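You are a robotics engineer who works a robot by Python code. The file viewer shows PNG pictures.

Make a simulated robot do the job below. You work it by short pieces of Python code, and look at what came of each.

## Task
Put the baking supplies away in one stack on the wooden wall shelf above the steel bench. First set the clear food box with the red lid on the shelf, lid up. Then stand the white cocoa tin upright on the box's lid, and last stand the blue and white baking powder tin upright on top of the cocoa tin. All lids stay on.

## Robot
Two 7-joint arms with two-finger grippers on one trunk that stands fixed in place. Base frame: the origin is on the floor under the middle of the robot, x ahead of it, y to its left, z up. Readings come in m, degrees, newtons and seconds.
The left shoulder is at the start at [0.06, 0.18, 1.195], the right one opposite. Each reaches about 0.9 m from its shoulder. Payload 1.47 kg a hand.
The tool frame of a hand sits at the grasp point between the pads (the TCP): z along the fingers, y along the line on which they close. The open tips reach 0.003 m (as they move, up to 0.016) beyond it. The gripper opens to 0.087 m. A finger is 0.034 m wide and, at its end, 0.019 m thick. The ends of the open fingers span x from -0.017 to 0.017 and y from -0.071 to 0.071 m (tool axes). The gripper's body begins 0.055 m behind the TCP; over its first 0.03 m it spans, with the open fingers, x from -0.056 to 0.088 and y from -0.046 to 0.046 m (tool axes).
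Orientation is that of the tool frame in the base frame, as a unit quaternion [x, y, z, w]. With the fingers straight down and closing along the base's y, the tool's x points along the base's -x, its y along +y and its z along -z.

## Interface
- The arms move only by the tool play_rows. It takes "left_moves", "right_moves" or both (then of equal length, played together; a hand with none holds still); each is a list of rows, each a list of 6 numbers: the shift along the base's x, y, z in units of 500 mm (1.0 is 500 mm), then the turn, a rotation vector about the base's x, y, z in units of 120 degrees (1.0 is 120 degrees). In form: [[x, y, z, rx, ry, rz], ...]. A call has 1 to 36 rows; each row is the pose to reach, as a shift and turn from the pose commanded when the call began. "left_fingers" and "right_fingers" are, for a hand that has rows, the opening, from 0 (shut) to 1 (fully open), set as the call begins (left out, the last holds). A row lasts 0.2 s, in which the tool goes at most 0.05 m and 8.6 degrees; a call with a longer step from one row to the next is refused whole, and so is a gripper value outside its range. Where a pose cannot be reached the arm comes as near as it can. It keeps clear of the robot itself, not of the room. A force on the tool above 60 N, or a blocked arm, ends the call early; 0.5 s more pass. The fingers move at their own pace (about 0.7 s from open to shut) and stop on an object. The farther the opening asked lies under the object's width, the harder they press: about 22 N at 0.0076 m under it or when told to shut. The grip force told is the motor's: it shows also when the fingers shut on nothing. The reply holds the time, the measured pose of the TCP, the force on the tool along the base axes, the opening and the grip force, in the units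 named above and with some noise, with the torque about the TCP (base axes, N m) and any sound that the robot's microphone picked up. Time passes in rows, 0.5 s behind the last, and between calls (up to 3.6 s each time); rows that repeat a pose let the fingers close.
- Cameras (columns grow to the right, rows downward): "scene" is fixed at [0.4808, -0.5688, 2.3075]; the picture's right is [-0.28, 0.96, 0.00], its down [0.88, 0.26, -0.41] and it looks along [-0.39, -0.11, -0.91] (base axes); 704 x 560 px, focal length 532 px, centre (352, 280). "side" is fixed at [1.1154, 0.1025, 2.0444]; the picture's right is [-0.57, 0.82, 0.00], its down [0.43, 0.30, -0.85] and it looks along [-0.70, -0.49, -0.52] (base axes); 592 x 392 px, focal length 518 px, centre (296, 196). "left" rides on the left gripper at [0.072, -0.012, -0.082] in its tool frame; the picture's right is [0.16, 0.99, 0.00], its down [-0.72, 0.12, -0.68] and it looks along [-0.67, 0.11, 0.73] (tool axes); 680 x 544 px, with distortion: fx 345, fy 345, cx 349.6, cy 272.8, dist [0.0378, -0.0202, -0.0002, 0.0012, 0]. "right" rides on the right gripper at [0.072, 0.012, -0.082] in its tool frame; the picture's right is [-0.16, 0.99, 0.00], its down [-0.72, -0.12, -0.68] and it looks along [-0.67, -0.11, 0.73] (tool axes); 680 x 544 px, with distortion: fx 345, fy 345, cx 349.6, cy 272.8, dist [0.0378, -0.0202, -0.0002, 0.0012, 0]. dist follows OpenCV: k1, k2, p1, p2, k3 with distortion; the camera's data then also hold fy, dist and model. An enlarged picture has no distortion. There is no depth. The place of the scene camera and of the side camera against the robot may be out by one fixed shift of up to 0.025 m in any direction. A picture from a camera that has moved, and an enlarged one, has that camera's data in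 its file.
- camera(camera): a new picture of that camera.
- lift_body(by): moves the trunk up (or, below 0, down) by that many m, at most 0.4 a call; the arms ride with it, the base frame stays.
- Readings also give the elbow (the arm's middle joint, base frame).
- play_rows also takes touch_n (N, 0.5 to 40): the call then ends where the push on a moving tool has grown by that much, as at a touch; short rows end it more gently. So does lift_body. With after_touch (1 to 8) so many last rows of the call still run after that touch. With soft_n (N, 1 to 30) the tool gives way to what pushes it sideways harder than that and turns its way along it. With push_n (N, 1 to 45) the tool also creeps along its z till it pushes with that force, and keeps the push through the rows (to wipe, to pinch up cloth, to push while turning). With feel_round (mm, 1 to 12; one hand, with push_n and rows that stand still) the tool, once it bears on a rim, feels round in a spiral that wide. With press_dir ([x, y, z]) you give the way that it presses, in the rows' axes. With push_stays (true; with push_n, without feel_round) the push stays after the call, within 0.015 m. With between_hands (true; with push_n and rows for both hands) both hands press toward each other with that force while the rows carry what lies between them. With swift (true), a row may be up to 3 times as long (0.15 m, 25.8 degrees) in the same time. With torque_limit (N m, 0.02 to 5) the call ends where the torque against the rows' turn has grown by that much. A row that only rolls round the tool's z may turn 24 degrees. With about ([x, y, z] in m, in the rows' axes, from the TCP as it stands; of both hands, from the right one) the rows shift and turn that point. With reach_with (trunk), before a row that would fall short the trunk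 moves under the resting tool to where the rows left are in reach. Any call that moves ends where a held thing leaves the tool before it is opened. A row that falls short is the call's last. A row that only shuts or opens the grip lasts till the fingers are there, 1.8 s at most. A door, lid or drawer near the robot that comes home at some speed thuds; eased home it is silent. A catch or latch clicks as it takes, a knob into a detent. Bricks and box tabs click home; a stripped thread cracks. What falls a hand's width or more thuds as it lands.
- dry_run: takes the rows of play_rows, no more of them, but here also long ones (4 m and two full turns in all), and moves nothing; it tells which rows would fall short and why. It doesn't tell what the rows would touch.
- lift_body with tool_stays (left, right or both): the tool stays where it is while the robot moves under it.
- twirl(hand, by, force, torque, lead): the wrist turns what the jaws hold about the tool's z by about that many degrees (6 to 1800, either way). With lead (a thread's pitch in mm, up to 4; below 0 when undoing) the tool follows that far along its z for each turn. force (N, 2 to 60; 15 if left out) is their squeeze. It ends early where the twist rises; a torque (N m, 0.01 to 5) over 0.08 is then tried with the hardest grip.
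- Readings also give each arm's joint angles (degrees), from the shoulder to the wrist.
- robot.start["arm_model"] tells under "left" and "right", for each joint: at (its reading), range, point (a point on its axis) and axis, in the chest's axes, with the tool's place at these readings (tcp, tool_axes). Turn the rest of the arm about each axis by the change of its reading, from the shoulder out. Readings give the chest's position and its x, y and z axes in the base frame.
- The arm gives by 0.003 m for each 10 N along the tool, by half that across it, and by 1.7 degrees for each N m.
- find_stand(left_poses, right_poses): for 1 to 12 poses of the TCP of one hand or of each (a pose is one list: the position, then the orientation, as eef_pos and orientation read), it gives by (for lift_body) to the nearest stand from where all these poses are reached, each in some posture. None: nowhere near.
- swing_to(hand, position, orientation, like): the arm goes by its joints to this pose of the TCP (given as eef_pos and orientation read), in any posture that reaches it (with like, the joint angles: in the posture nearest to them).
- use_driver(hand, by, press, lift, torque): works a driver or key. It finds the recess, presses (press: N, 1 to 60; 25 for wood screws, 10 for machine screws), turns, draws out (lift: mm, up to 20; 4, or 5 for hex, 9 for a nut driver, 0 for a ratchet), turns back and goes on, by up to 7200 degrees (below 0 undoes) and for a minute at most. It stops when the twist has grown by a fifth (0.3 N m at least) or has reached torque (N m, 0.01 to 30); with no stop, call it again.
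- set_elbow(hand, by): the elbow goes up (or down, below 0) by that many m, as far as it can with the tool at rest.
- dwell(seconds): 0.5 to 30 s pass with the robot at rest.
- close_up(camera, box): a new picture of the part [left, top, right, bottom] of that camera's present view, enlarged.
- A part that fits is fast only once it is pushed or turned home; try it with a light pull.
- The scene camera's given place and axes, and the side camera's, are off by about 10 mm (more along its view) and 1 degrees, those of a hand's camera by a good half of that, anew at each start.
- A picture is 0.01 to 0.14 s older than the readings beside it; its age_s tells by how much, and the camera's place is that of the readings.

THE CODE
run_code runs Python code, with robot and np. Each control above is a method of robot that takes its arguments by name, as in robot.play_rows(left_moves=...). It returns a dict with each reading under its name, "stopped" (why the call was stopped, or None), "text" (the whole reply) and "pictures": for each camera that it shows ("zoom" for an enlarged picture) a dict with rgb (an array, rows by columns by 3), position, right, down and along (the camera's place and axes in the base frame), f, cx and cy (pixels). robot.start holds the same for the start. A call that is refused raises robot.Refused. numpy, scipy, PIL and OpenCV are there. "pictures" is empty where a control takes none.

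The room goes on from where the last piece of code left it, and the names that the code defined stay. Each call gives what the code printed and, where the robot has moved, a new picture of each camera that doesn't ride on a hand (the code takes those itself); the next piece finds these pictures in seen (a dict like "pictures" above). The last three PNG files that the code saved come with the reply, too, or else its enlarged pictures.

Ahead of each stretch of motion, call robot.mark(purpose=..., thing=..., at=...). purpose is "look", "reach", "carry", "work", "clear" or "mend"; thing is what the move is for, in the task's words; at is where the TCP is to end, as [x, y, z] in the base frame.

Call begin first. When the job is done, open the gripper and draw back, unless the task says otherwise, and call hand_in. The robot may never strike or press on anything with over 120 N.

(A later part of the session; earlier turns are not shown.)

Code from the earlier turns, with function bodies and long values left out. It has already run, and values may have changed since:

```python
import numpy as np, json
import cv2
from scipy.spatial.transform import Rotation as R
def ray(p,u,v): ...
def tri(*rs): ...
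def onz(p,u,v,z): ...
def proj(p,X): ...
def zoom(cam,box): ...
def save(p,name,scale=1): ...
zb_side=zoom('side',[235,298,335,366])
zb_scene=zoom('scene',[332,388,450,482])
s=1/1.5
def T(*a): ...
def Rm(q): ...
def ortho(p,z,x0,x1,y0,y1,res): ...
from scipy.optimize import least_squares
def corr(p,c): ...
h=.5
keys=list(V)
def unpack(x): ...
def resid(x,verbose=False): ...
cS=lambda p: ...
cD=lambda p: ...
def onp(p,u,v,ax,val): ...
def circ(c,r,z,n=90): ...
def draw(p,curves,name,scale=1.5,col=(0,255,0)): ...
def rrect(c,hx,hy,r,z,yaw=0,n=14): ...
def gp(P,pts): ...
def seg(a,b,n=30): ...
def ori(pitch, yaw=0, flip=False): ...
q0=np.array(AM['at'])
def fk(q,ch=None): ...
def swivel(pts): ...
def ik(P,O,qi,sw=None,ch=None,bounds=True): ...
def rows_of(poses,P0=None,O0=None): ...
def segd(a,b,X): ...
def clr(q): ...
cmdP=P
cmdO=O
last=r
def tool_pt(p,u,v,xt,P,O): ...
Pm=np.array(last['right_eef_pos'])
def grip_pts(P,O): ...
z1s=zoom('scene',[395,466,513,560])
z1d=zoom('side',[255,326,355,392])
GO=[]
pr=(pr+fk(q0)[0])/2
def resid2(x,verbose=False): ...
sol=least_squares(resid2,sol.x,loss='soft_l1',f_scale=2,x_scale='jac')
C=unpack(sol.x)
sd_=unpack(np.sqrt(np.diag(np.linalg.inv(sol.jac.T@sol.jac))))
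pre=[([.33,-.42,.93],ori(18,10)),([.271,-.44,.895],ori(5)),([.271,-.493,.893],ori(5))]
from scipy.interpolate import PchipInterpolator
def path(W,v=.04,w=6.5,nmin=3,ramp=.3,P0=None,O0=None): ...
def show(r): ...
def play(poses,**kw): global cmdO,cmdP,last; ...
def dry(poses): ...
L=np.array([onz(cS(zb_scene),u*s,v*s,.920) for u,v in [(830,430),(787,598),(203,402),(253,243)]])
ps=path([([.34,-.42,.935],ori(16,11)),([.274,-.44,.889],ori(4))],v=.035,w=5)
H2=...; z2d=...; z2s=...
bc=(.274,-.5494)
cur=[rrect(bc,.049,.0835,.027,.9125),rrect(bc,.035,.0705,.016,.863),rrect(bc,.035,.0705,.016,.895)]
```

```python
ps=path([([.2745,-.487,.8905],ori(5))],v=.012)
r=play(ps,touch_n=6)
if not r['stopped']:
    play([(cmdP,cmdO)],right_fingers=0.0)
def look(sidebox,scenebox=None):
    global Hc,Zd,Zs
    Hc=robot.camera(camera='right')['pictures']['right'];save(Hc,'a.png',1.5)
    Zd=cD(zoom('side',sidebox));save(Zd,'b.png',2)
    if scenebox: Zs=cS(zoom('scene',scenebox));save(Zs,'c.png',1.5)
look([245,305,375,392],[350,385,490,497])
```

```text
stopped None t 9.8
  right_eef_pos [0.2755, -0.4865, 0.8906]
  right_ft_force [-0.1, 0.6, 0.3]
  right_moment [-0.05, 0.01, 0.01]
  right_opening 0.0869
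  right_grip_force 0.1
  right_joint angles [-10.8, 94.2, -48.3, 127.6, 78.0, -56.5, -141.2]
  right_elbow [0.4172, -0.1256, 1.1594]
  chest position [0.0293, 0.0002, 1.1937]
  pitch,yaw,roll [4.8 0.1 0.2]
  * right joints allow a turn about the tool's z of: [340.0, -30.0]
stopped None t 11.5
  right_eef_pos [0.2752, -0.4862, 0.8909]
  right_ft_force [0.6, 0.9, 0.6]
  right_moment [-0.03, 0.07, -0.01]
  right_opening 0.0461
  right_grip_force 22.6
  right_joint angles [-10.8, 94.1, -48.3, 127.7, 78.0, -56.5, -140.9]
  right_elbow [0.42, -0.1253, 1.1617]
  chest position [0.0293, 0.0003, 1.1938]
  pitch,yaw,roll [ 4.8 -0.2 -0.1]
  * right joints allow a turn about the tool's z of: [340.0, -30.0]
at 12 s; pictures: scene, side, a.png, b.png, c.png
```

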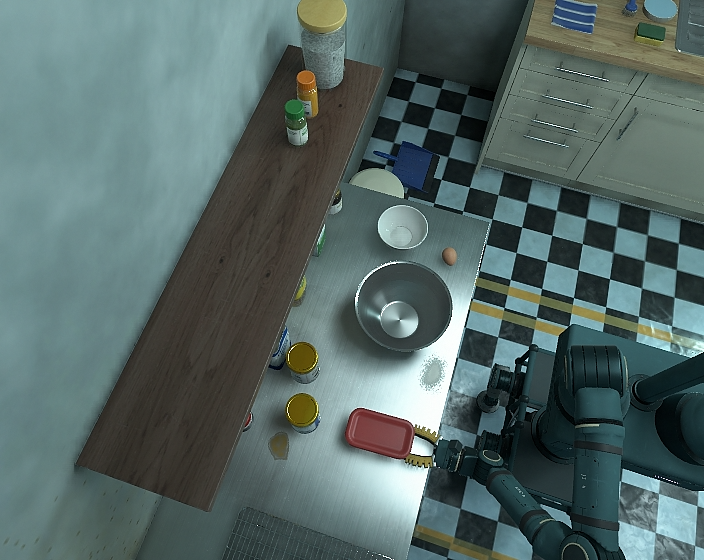

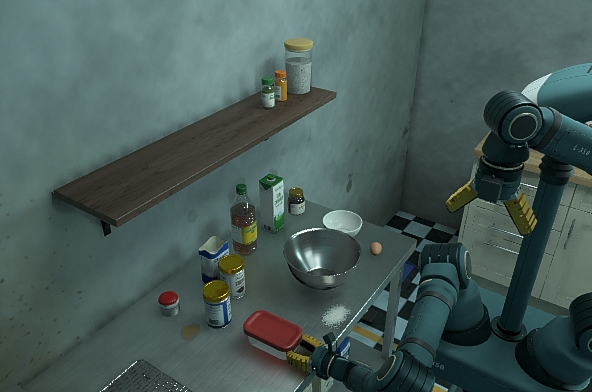

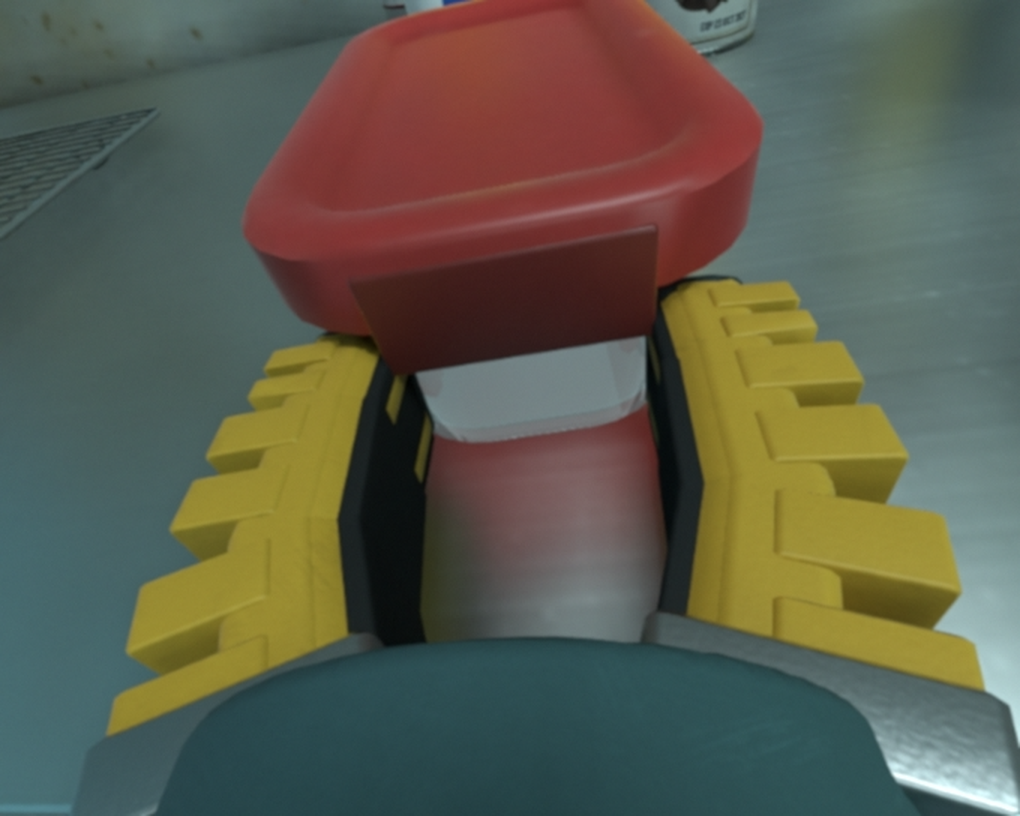

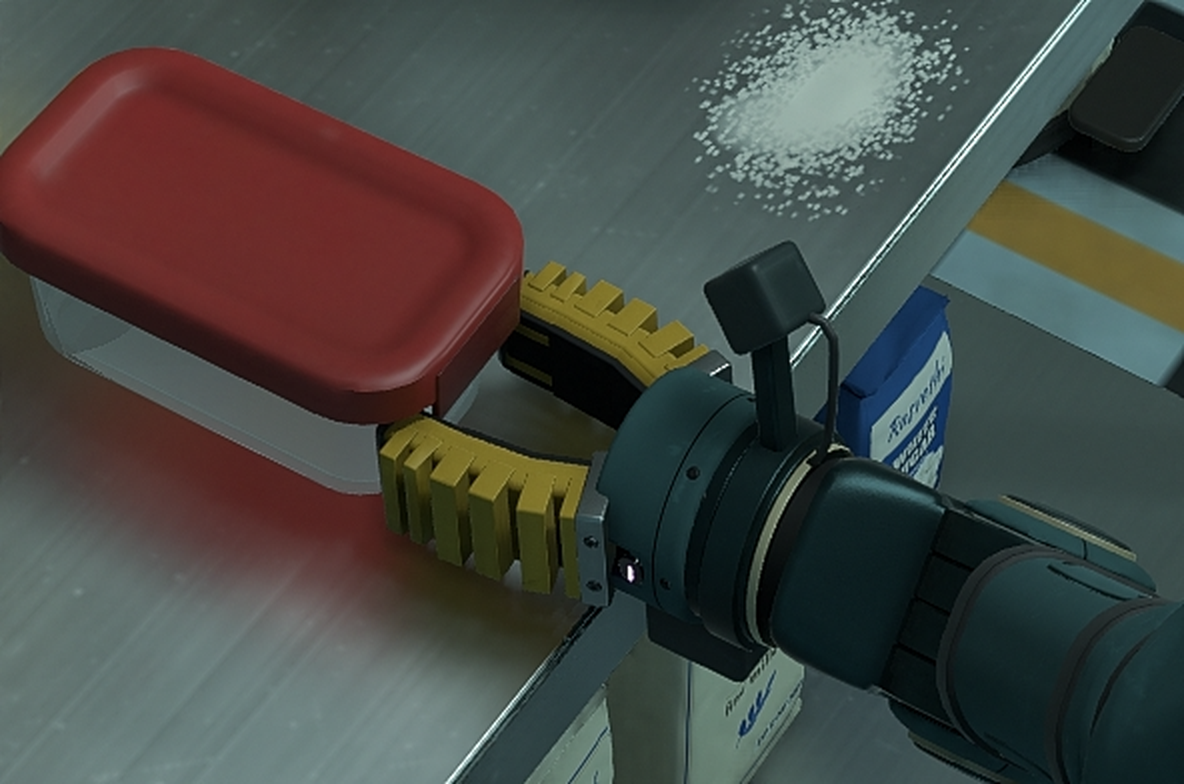

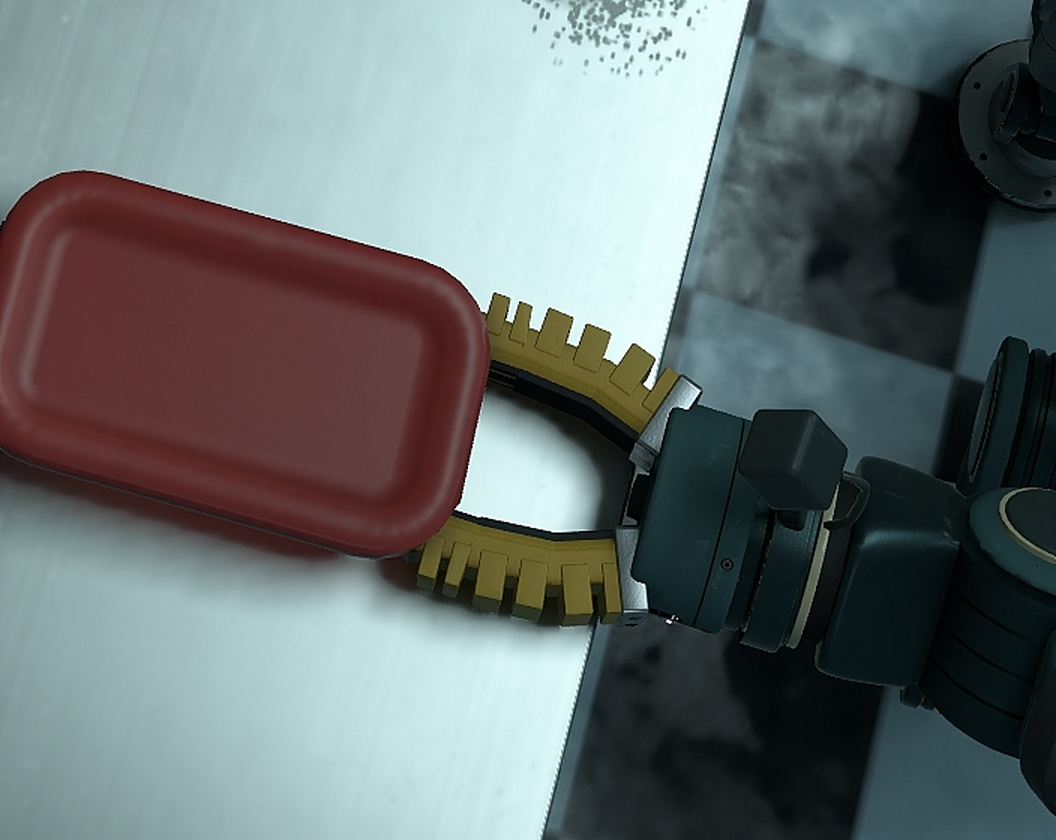

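```python
Pm=np.array(last['right_eef_pos']);Om=R.from_quat(last['right_orientation'])
print('fingers scene');
for uv in((636,440),(592,400),(518,372),(490,362),(612,537),(552,540),(478,527),(452,522),(408,552)):
    print(uv,tool_pt(Zs,uv[0]*s,uv[1]*s,.0165,Pm,Om))
print('fingers hand')
for uv in((370,630),(360,518),(392,380),(662,610),(678,483),(662,360),(660,295)):
    print(uv,tool_pt(Hc,uv[0]*s,uv[1]*s,.0165,Pm,Om))
print('tab top +x',T((Hc,350,283,s),(Zd,436,376,h),(Zs,460,500,s)))
print('tab top -x',T((Hc,657,225,s),(Zd,521,280,h),(Zs,491,358,s)))
print('tab low +x',T((Hc,393,377,s),(Zd,434,420,h)))
print('tab low -x',T((Hc,654,335,s),(Zd,520,322,h)))
za=cD(zoom('side',[232,300,342,373]));zb=cS(zoom('scene',[335,390,455,486]));save((np.clip(za['rgb']*1.7,0,255)).astype('u1'),'a.png',2);save(zb,'b.png',1.5)
zc=zoom('right',[180,150,520,420]);save(zc,'c.png',1.5)
```

```text
fingers scene
(636, 440) [ 0.0165  0.0156 -0.0519]
(592, 400) [ 0.0165  0.0239 -0.0347]
(518, 372) [ 0.0165  0.0255 -0.0086]
(490, 362) [0.0165 0.0259 0.0012]
(612, 537) [ 0.0165 -0.017  -0.0519]
(552, 540) [ 0.0165 -0.0239 -0.0333]
(478, 527) [ 0.0165 -0.0272 -0.0088]
(452, 522) [ 0.0165 -0.0282 -0.0002]
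(408, 552) [ 0.0165 -0.0418  0.0113]
fingers hand
(370, 630) [ 0.0165 -0.016  -0.0544]
(360, 518) [ 0.0165 -0.0212 -0.0385]
(392, 380) [ 0.0165 -0.0226 -0.0082]
(662, 610) [ 0.0165  0.017  -0.0545]
(678, 483) [ 0.0165  0.0223 -0.0378]
(662, 360) [ 0.0165  0.0251 -0.012 ]
(660, 295) [0.0165 0.0284 0.0078]
tab top +x (array([ 0.2994, -0.4878,  0.9244]), [np.float64(0.0012847561939380075), np.float64(0.0003866578708315111), np.float64(0.0014074012565486037)])
tab top -x (array([ 0.2501, -0.4896,  0.9235]), [np.float64(0.001725162580712636), np.float64(0.001384171660682622), np.float64(0.0006995121359283507)])
tab low +x (array([ 0.3003, -0.4878,  0.9032]), [np.float64(0.0015566808199985029), np.float64(0.001556680819998536)])
tab low -x (array([ 0.2486, -0.4906,  0.9007]), [np.float64(0.0001332255820205633), np.float64(0.00013322558202035932)])
at 12 s; pictures: a.png, b.png, c.png
```

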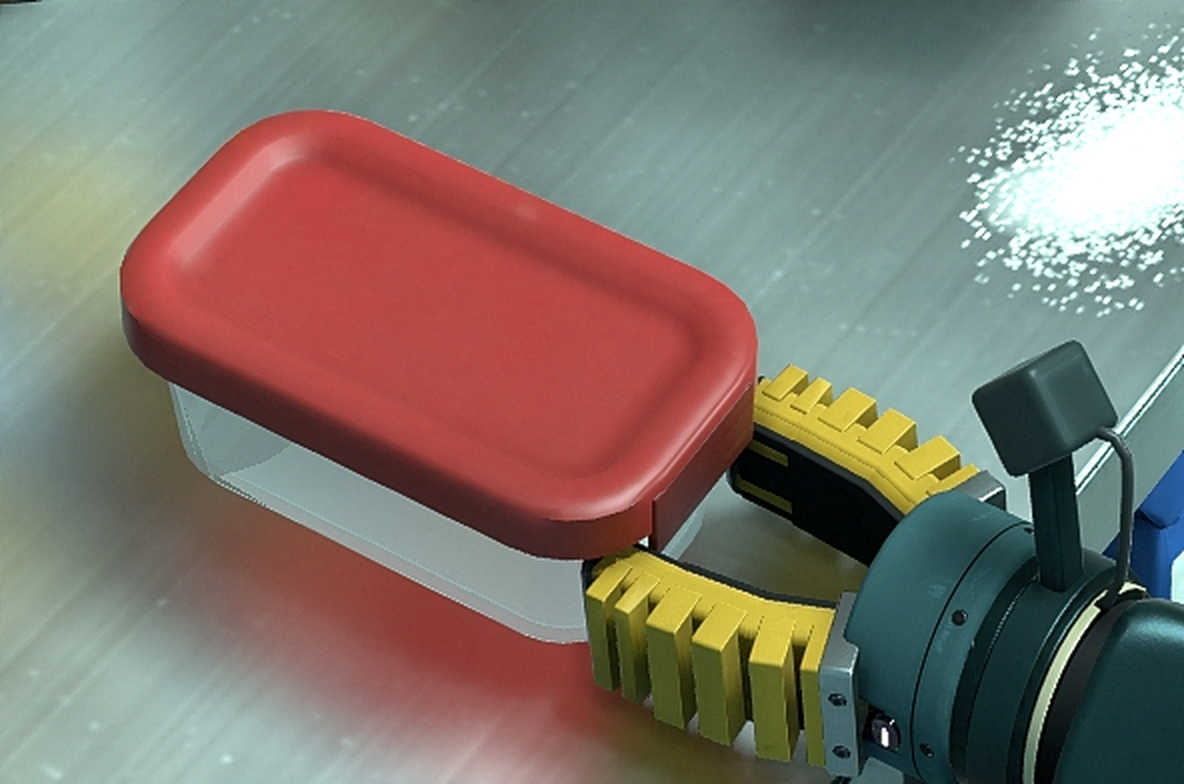

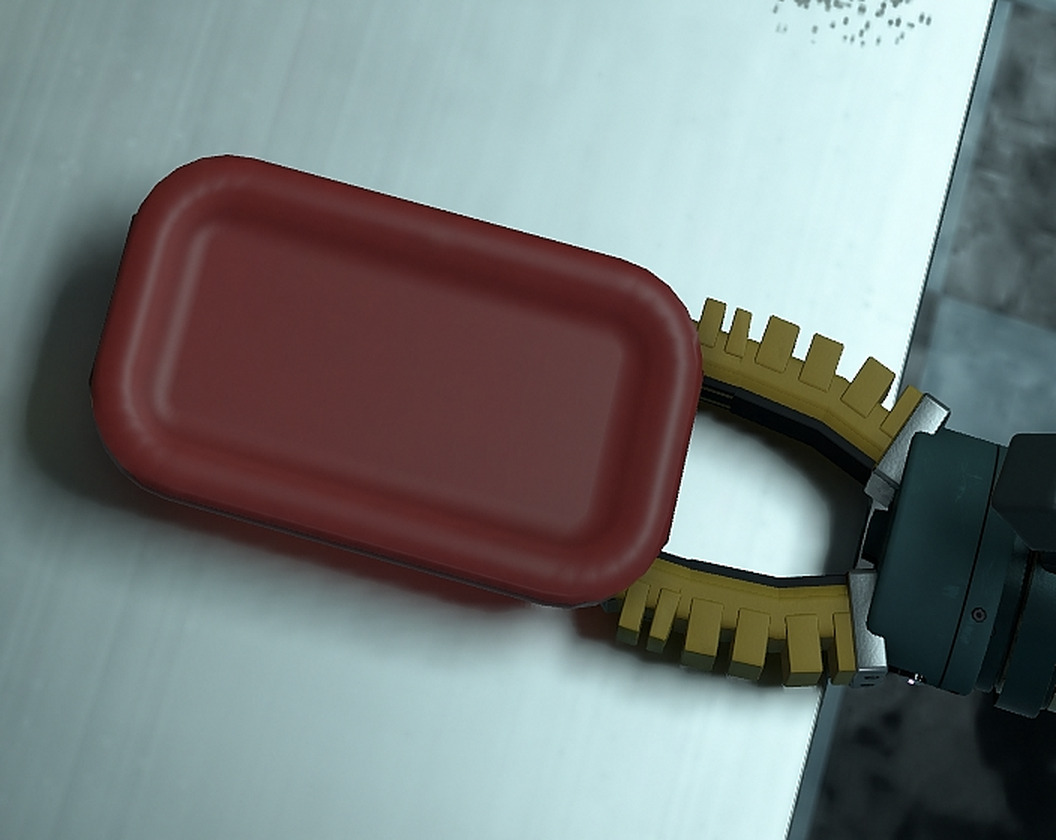

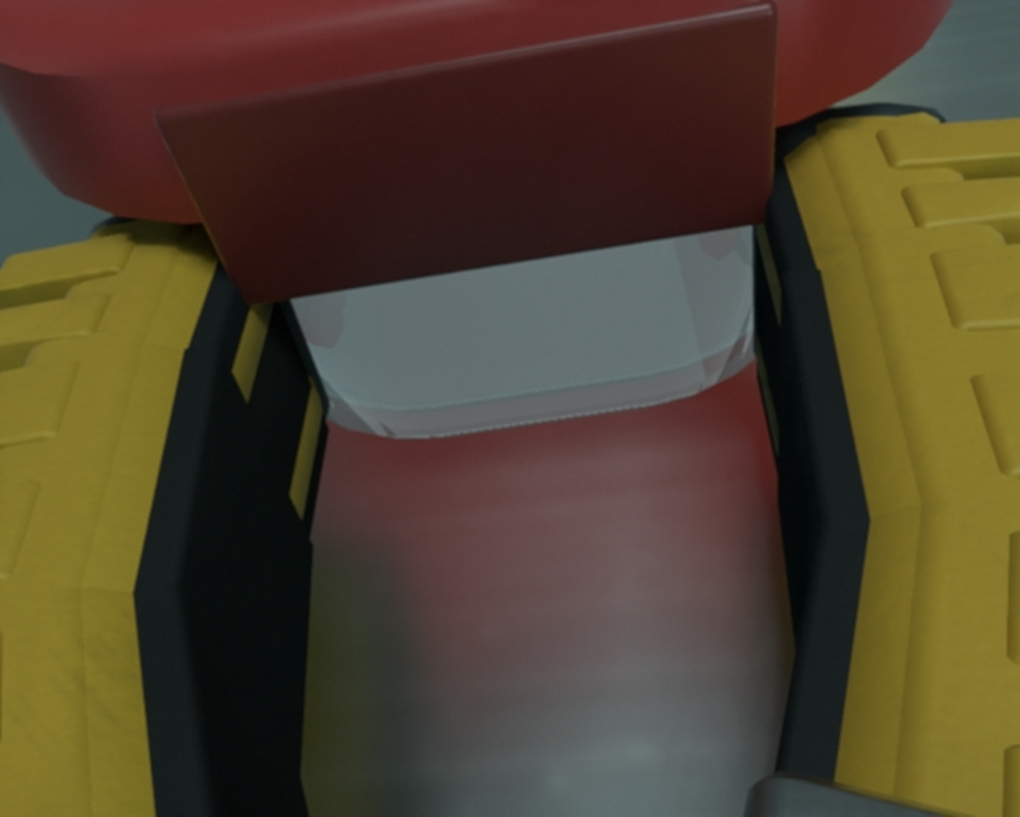

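```python
robot.mark(purpose='mend',thing='clear food box with the red lid',at=[.2745,-.442,.8905])
ps=path([([.2745,-.442,.8905],ori(5))],v=.012)
r=play(ps,touch_n=6)
look([245,305,375,392],[350,385,490,497])
```

```text
stopped stopped in row 5 (right hand): the held thing left the tool; the commanded pose is now the measured one t 13.4
  right_eef_pos [0.2743, -0.4531, 0.8907]
  right_ft_force [0.1, -0.7, -0.4]
  right_moment [0.0, 0.0, -0.01]
  right_opening 0.0274
  right_grip_force 5.7
  right_joint angles [-14.6, 93.9, -44.2, 129.5, 83.0, -57.8, -142.2]
  right_elbow [0.4153, -0.1008, 1.1669]
  chest position [0.0293, 0.0002, 1.1937]
  pitch,yaw,roll [ 5.   0.1 -0.2]
  * right joints allow a turn about the tool's z of: [320.0, -30.0]
  * heard: pop
  * stopped in row 5 (right hand): the held thing left the tool; the commanded pose is now the measured one
at 14 s; pictures: scene, side, a.png, b.png, c.png
```

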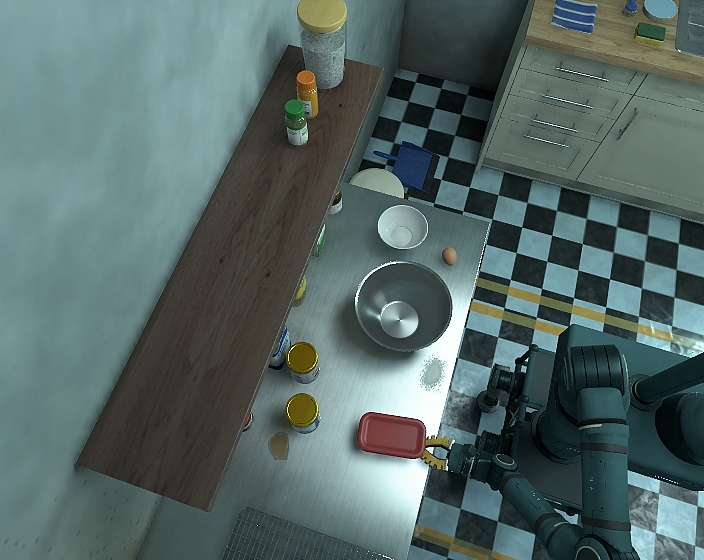

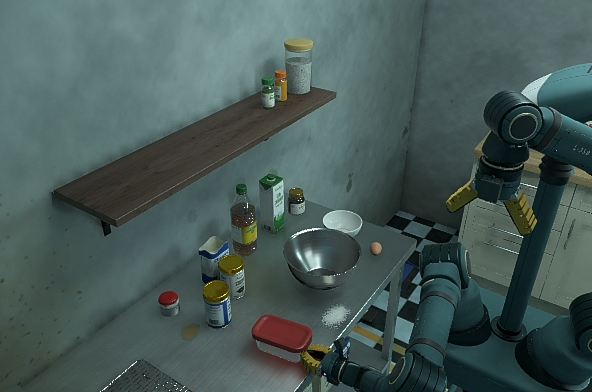

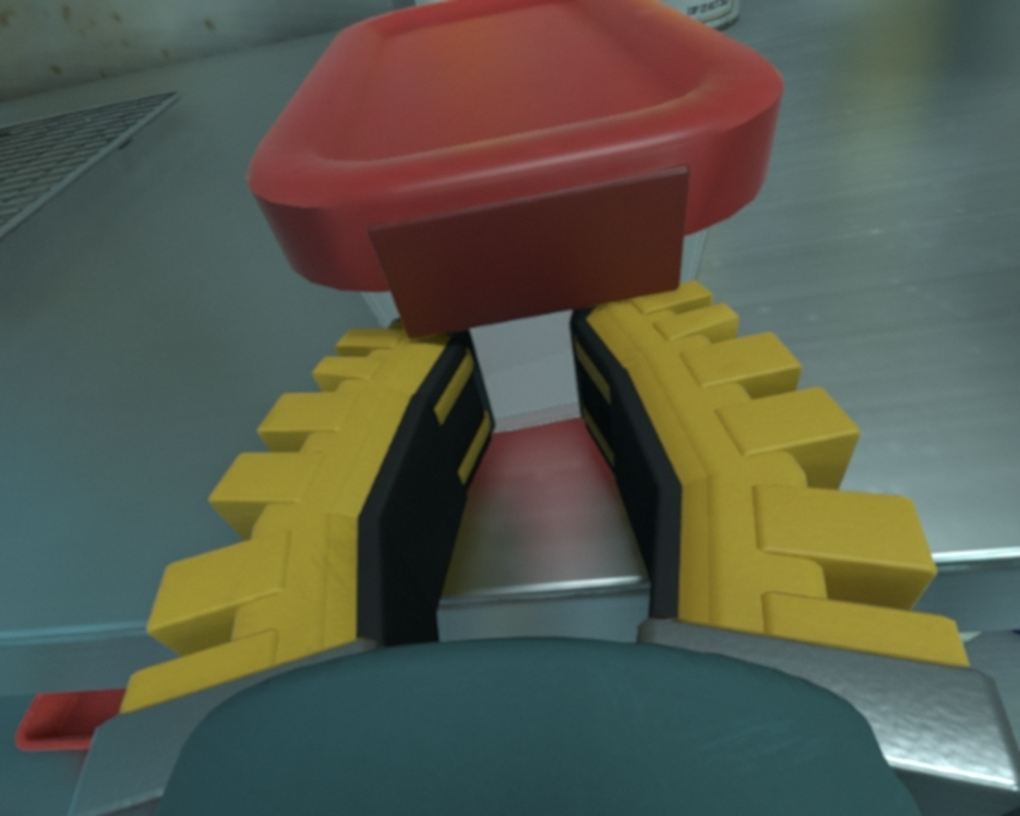

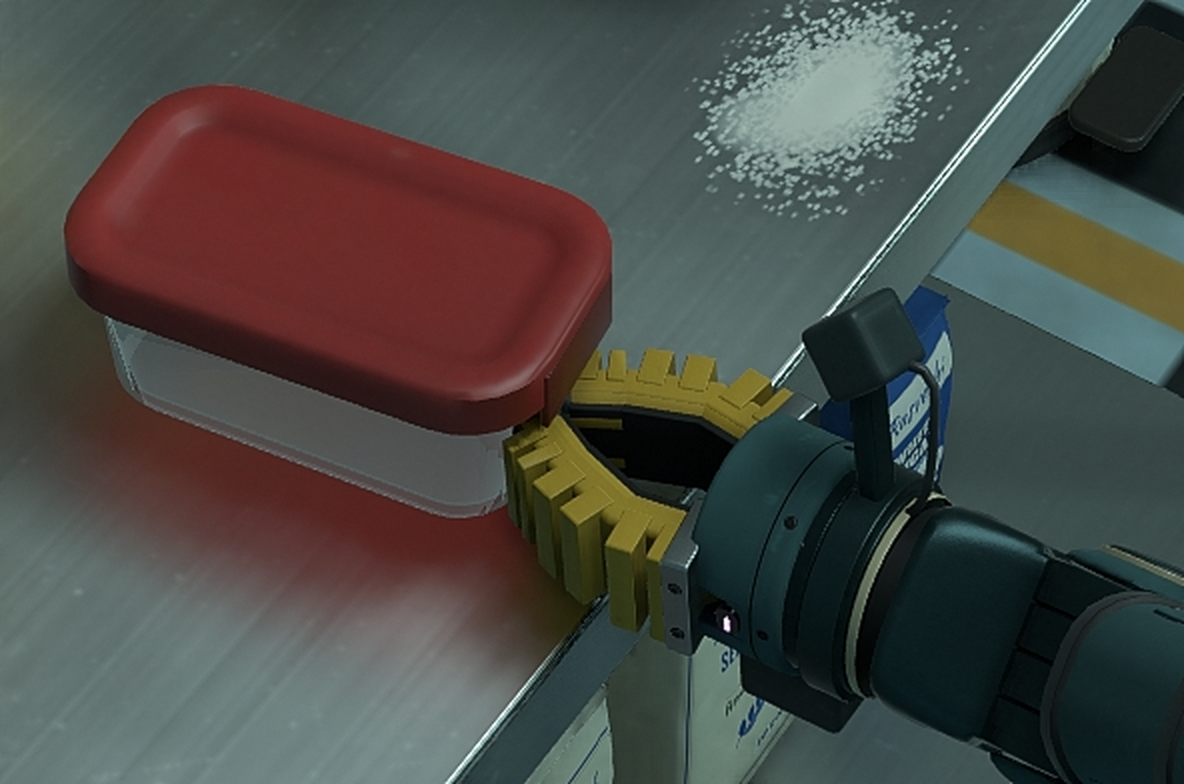

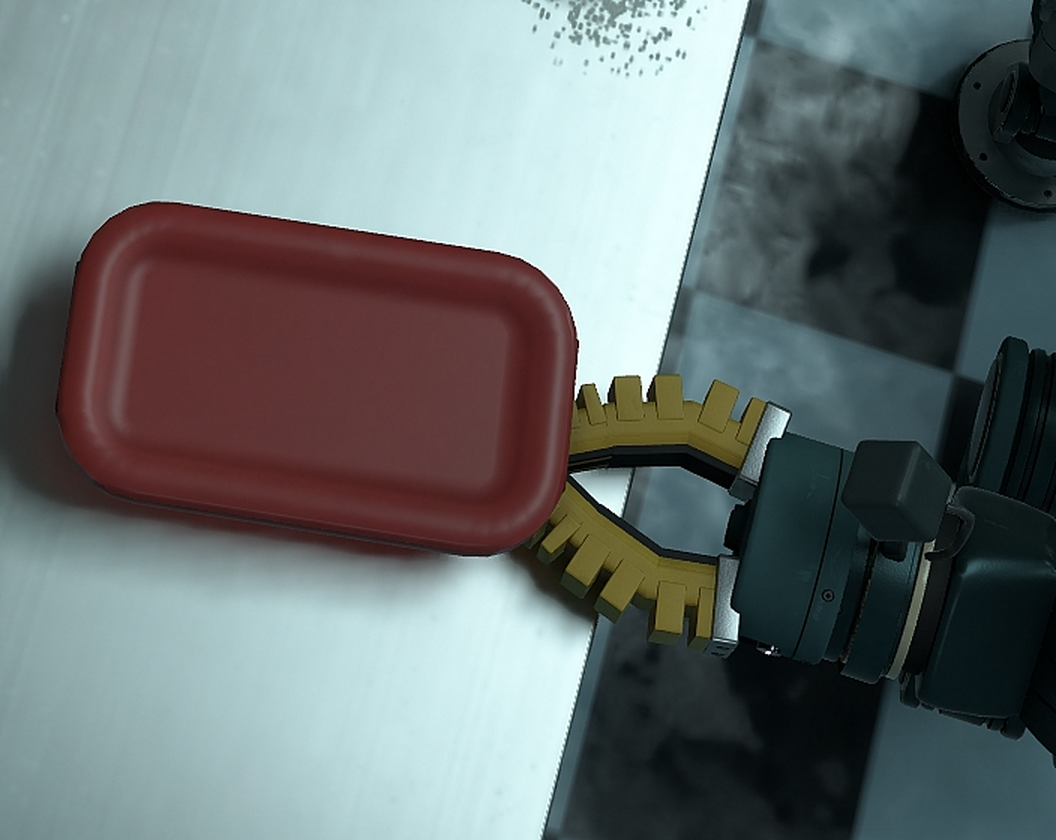

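```python
rr=robot.camera(camera='right');print(rr['text']);Hc=rr['pictures']['right'];save((np.clip(Hc['rgb']*1.5,0,255)).astype('u1'),'a.png',1.5)
za=cD(zoom('side',[242,306,340,371]));zb=cS(zoom('scene',[348,392,465,485]));save((np.clip(za['rgb']*1.8,0,255)).astype('u1'),'b.png',2);save(zb,'c.png',1.5)
```

```text
taken
at 14 s; pictures: a.png, b.png, c.png
```

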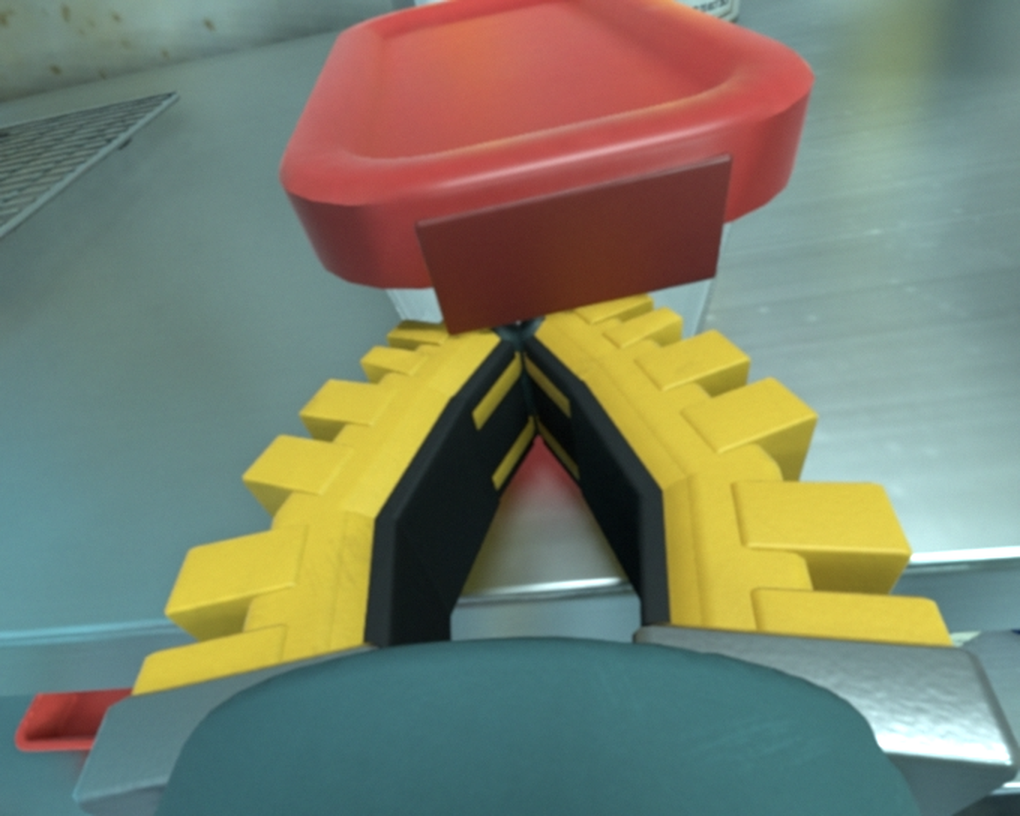

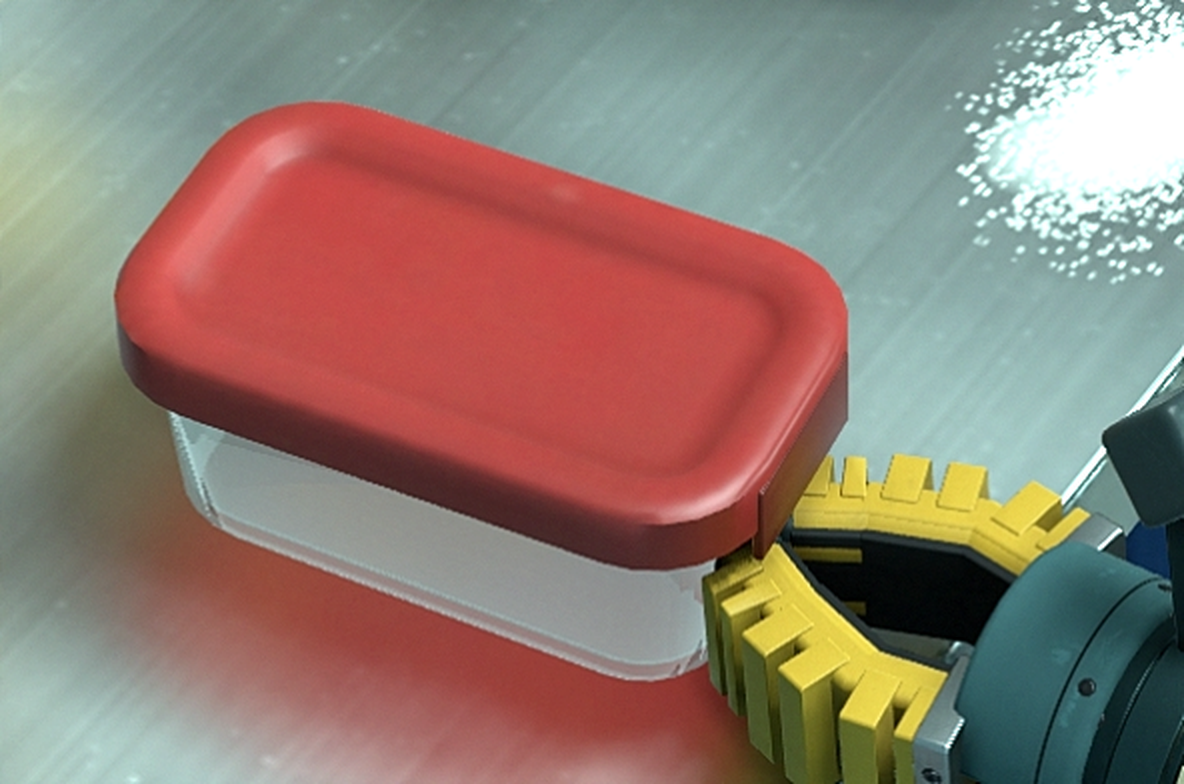

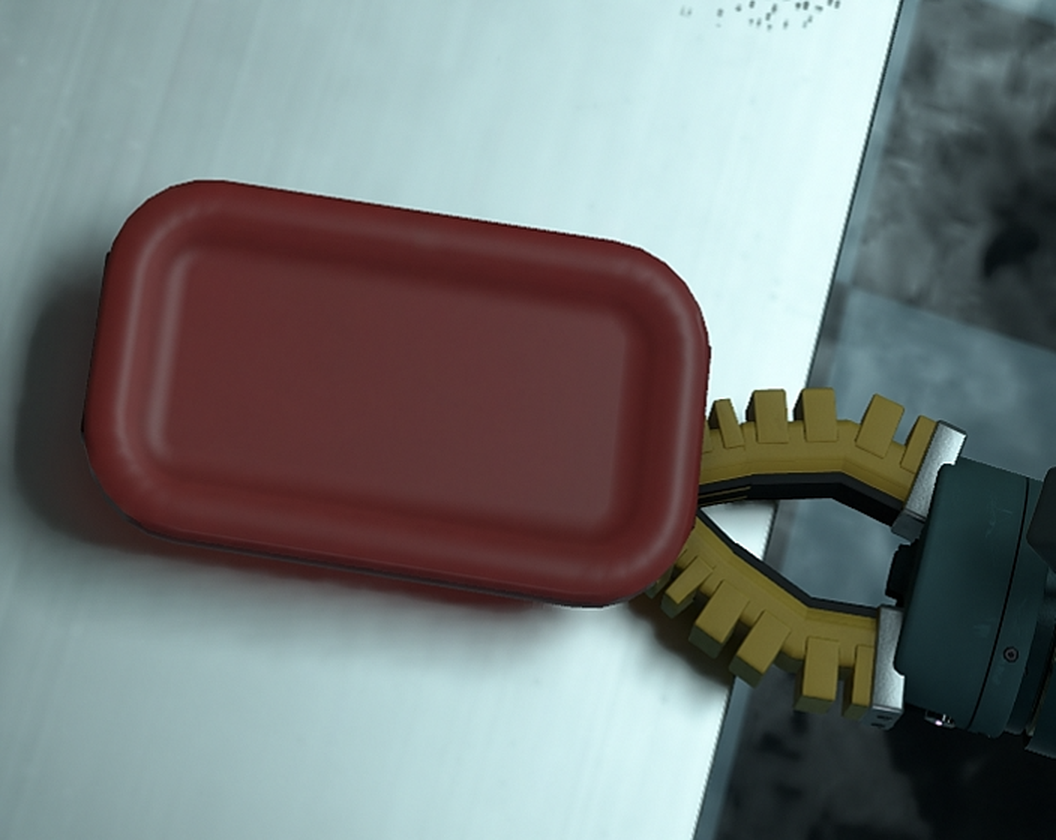

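```python
def redmask(p):
    a=cv2.GaussianBlur(p['rgb'].astype('f4'),(0,0),.7)
    m=((a[...,0]-a[...,1])>0.2*a[...,0]).astype('u1')
    n,l,stt,_=cv2.connectedComponentsWithStats(m);return (l==1+np.argmax(stt[1:,4])).astype('u1')
def lidmodel(g):
    hx,hy,r,z0,z1,rt=g[:6];P=[rrect((0,0),hx,hy,r,z0,n=10)]
    for a in np.radians([0,30,60,90]):
        d=rt*(1-np.cos(a));P.append(rrect((0,0),hx-d,hy-d,r-d,z1-rt+rt*np.sin(a),n=10))
    return np.vstack(P)
from scipy.spatial import ConvexHull
def sil_d(p,X,uv):
    hq=ConvexHull(proj(p,X)).equations;return (uv@hq[:,:2].T+hq[:,2]).max(1)
def pose(x,X): return R.from_rotvec(x[3:6]).apply(X)+x[:3]
px=lambda L,k:(np.array(L,float)+.5)*k-.5
# start state
obs0=[(cS(zb_scene),px([(390,189),(570,247),(755,308),(808,355),(745,650),(690,663),(640,651),(450,585),(262,521),(215,465),(290,199),(345,183)],s)),
      (cD(zb_side),px([(360,137),(500,207),(620,268),(655,305),(190,346),(330,421),(455,489),(500,500),(545,493),(152,305),(147,270),(160,228),(215,173),(260,135),(305,124)],s)),
      (H2,px([(280,165),(295,130),(340,70),(385,20),(305,220),(335,249),(370,256),(680,202),(715,170),(727,85),(705,45),(670,8)],s))]
tab0=[(H2,px([(366,208),(627,160),(401,297),(629,265)],s),[0,1,2,3]),(cD(zb_side),px([(572,455),(655,361),(572,499),(655,402)],s),[0,1,2,3]),(cS(zb_scene),px([(830,430),(253,243)],s),[1,5])]
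obs1=[(zb,px([(215,181),(420,210),(615,240),(685,283),(655,588),(595,606),(540,600),(340,568),(160,535),(98,485),(135,210)],s)),
      (za,px([(370,108),(570,170),(770,235),(835,280),(180,412),(400,488),(610,562),(670,570),(730,555),(125,370),(115,300),(135,245),(190,177),(240,125),(310,101)],h)),
      (Hc,px([(280,175),(295,130),(320,70),(345,28),(305,240),(335,274),(385,288),(750,213),(785,185),(813,75),(770,40),(700,10)],s))]
tab1=[(Hc,px([(416,222),(730,155),(449,335),(716,275)],s),[0,1,2,3]),(za,px([(761,490),(762,559),(848,420)],h),[0,2,3]),(zb,px([(711,348),(107,254)],s),[1,5])]
def tabs(g):
    w,y,za_,zb_=g[6:10];return np.array([[w,y,za_],[-w,y,za_],[w,y,zb_],[-w,y,zb_],[w,-y,za_],[-w,-y,za_]])
def lres(x,g,obs,tb):
    X=pose(x,lidmodel(g));Tb=pose(x,tabs(g));r=[]
    for p,uv in obs: r+=list(sil_d(p,X,uv)/p['f']*np.linalg.norm(p['position']-x[:3])*1000)
    for p,uv,ii in tb: r+=list((proj(p,Tb[ii])-uv).ravel()/p['f']*np.linalg.norm(p['position']-x[:3])*1000)
    return np.array(r)
g0=np.array([.049,.0835,.027,.052,.071,.006,.025,.085,.063,.041])
o=least_squares(lambda v:lres(np.r_[v[:2],.861,0,0,v[2]],v[3:],obs0,tab0),np.r_[.274,-.5494,0,g0],diff_step=1e-4,x_scale=.01)
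G=o.x[3:];x0=np.r_[o.x[:2],.861,0,0,o.x[2]];print(x0,G,o.fun.std())
o=least_squares(lambda v:lres(v,G,obs1,tab1),np.r_[.275,-.545,.862,0.01,0.01,.15],x_scale=.01);x1=o.x;print(x1[:3],R.from_rotvec(x1[3:]).as_euler('ZXY',degrees=True),o.fun.std());print(pose(x1,tabs(G)))
bot=rrect((0,0),.034,.070,.016,0.001)
def br(p,k=1.8): q=dict(p);q['rgb']=np.clip(p['rgb']*k,0,255).astype('u1');return q
draw(br(cD(zb_side)),[pose(x0,bot),pose(x0,rrect((0,0),*G[:4]))],'a.png',2,(0,0,255))
draw(br(za),[pose(x1,bot),pose(x1,rrect((0,0),*G[:4]))],'b.png',2,(0,0,255))
```

```text
[ 0.2746 -0.5489  0.861   0.      0.      0.0014] [0.049  0.0826 0.0261 0.0512 0.0701 0.0035 0.0252 0.0847 0.0633 0.0419] 1.0479205609490405
[ 0.2749 -0.5411  0.8637] [ 9.4421  1.8133 -1.9423] 1.2883898721121168
[[ 0.2841 -0.4558  0.9305]
 [ 0.2344 -0.464   0.9288]
 [ 0.2847 -0.455   0.9091]
 [ 0.235  -0.4632  0.9074]
 [ 0.3119 -0.6228  0.9251]
 [ 0.2622 -0.631   0.9234]]
at 14 s; pictures: a.png, b.png
```

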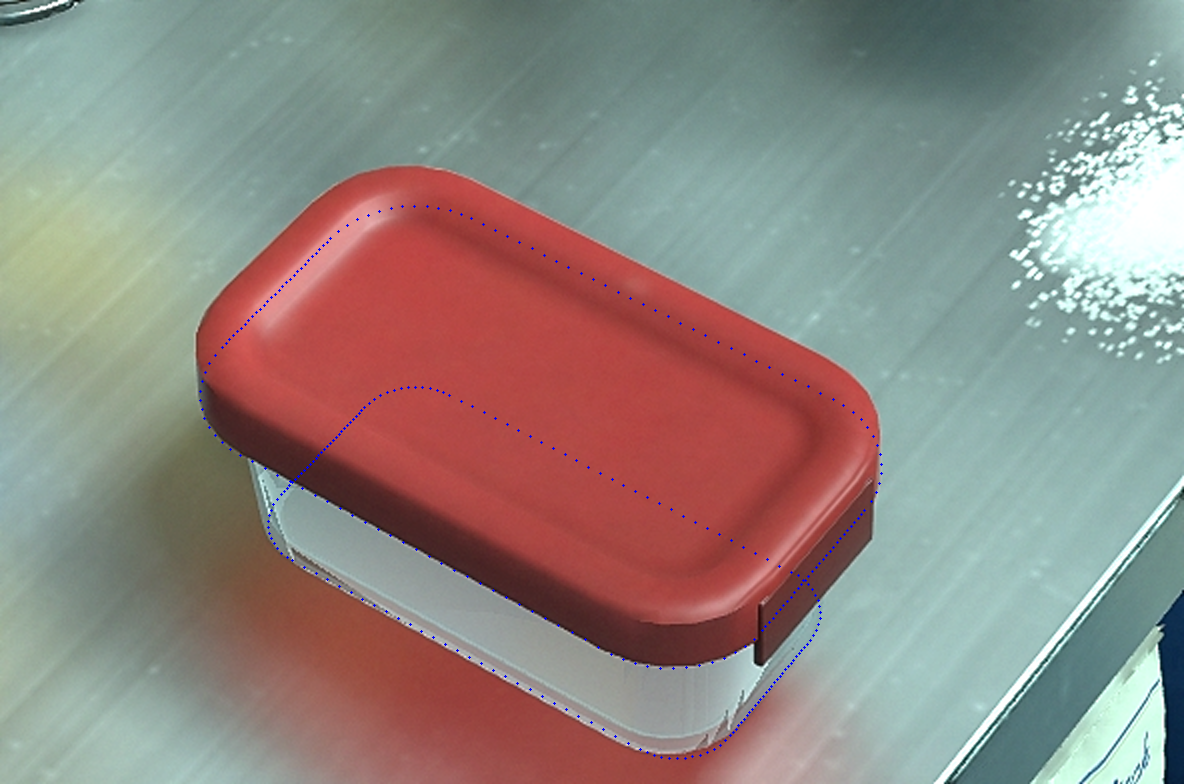

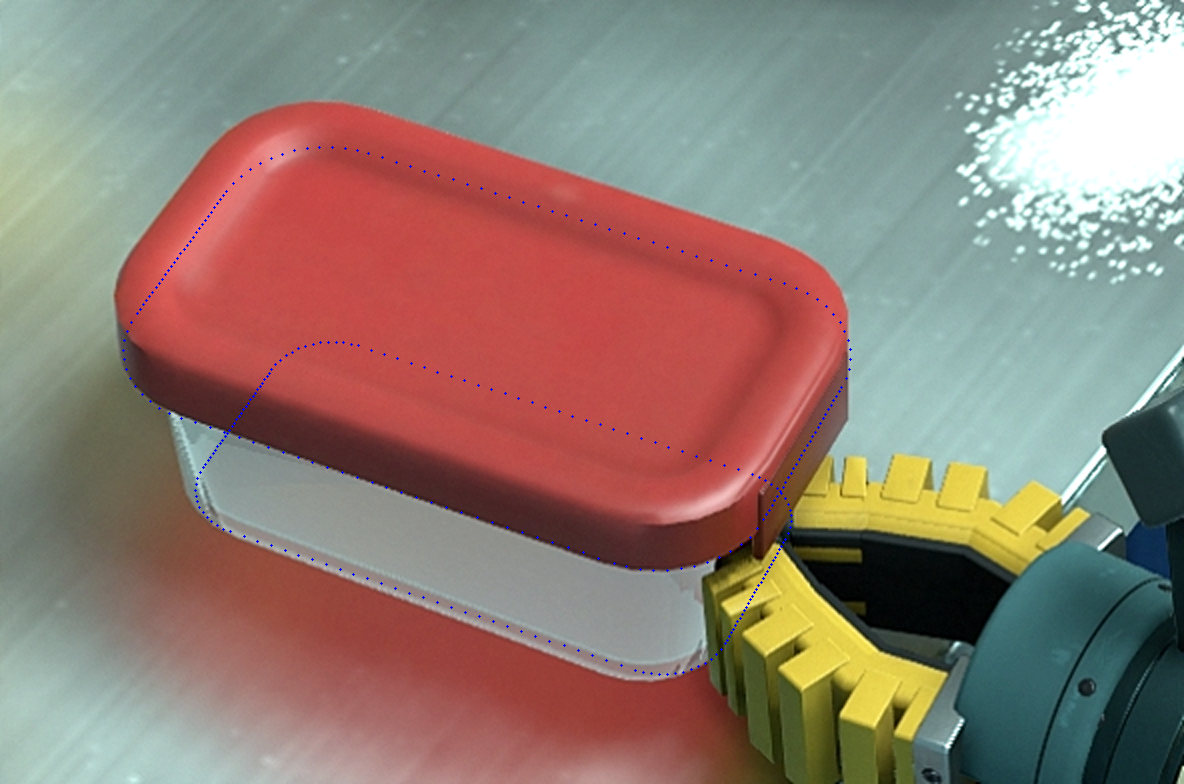

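```python
robot.mark(purpose='mend',thing='red lid of the food box',at=[.266,-.478,.95])
ps=path([([.274,-.447,.885],ori(5)),([.274,-.425,.888],ori(6)),([.272,-.42,.935],ori(15,-6)),([.268,-.45,.966],ori(24,-12))],v=.018,w=5)
ps2=ps+path([([.268,-.478,.966],ori(25,-12)),([.268,-.478,.94],ori(25,-12))],P0=ps[-1][0],O0=ps[-1][1])
if dry(ps2):
    play(ps)
    look([242,306,340,371],[348,392,465,485]);save(br(Zd)['rgb'],'b.png',2);save(br(Hc,1.4),'a.png',1.5)
```

```text
14 every row is in reach
stopped None t 16.1
  right_eef_pos [0.2675, -0.4496, 0.9646]
  right_ft_force [0.5, -0.1, -0.6]
  right_moment [0.01, 0.02, -0.01]
  right_opening 0.0
  right_grip_force 15.5
  right_joint angles [-18.3, 65.6, -50.4, 141.3, 76.6, -42.8, -155.1]
  right_elbow [0.393, -0.1492, 1.341]
  chest position [0.0294, 0.0002, 1.1937]
  pitch,yaw,roll [ 23.6 -12.   -0.1]
  * right joints allow a turn about the tool's z of: [340.0, -180.0]
at 16 s; pictures: scene, side, c.png, b.png, a.png
```

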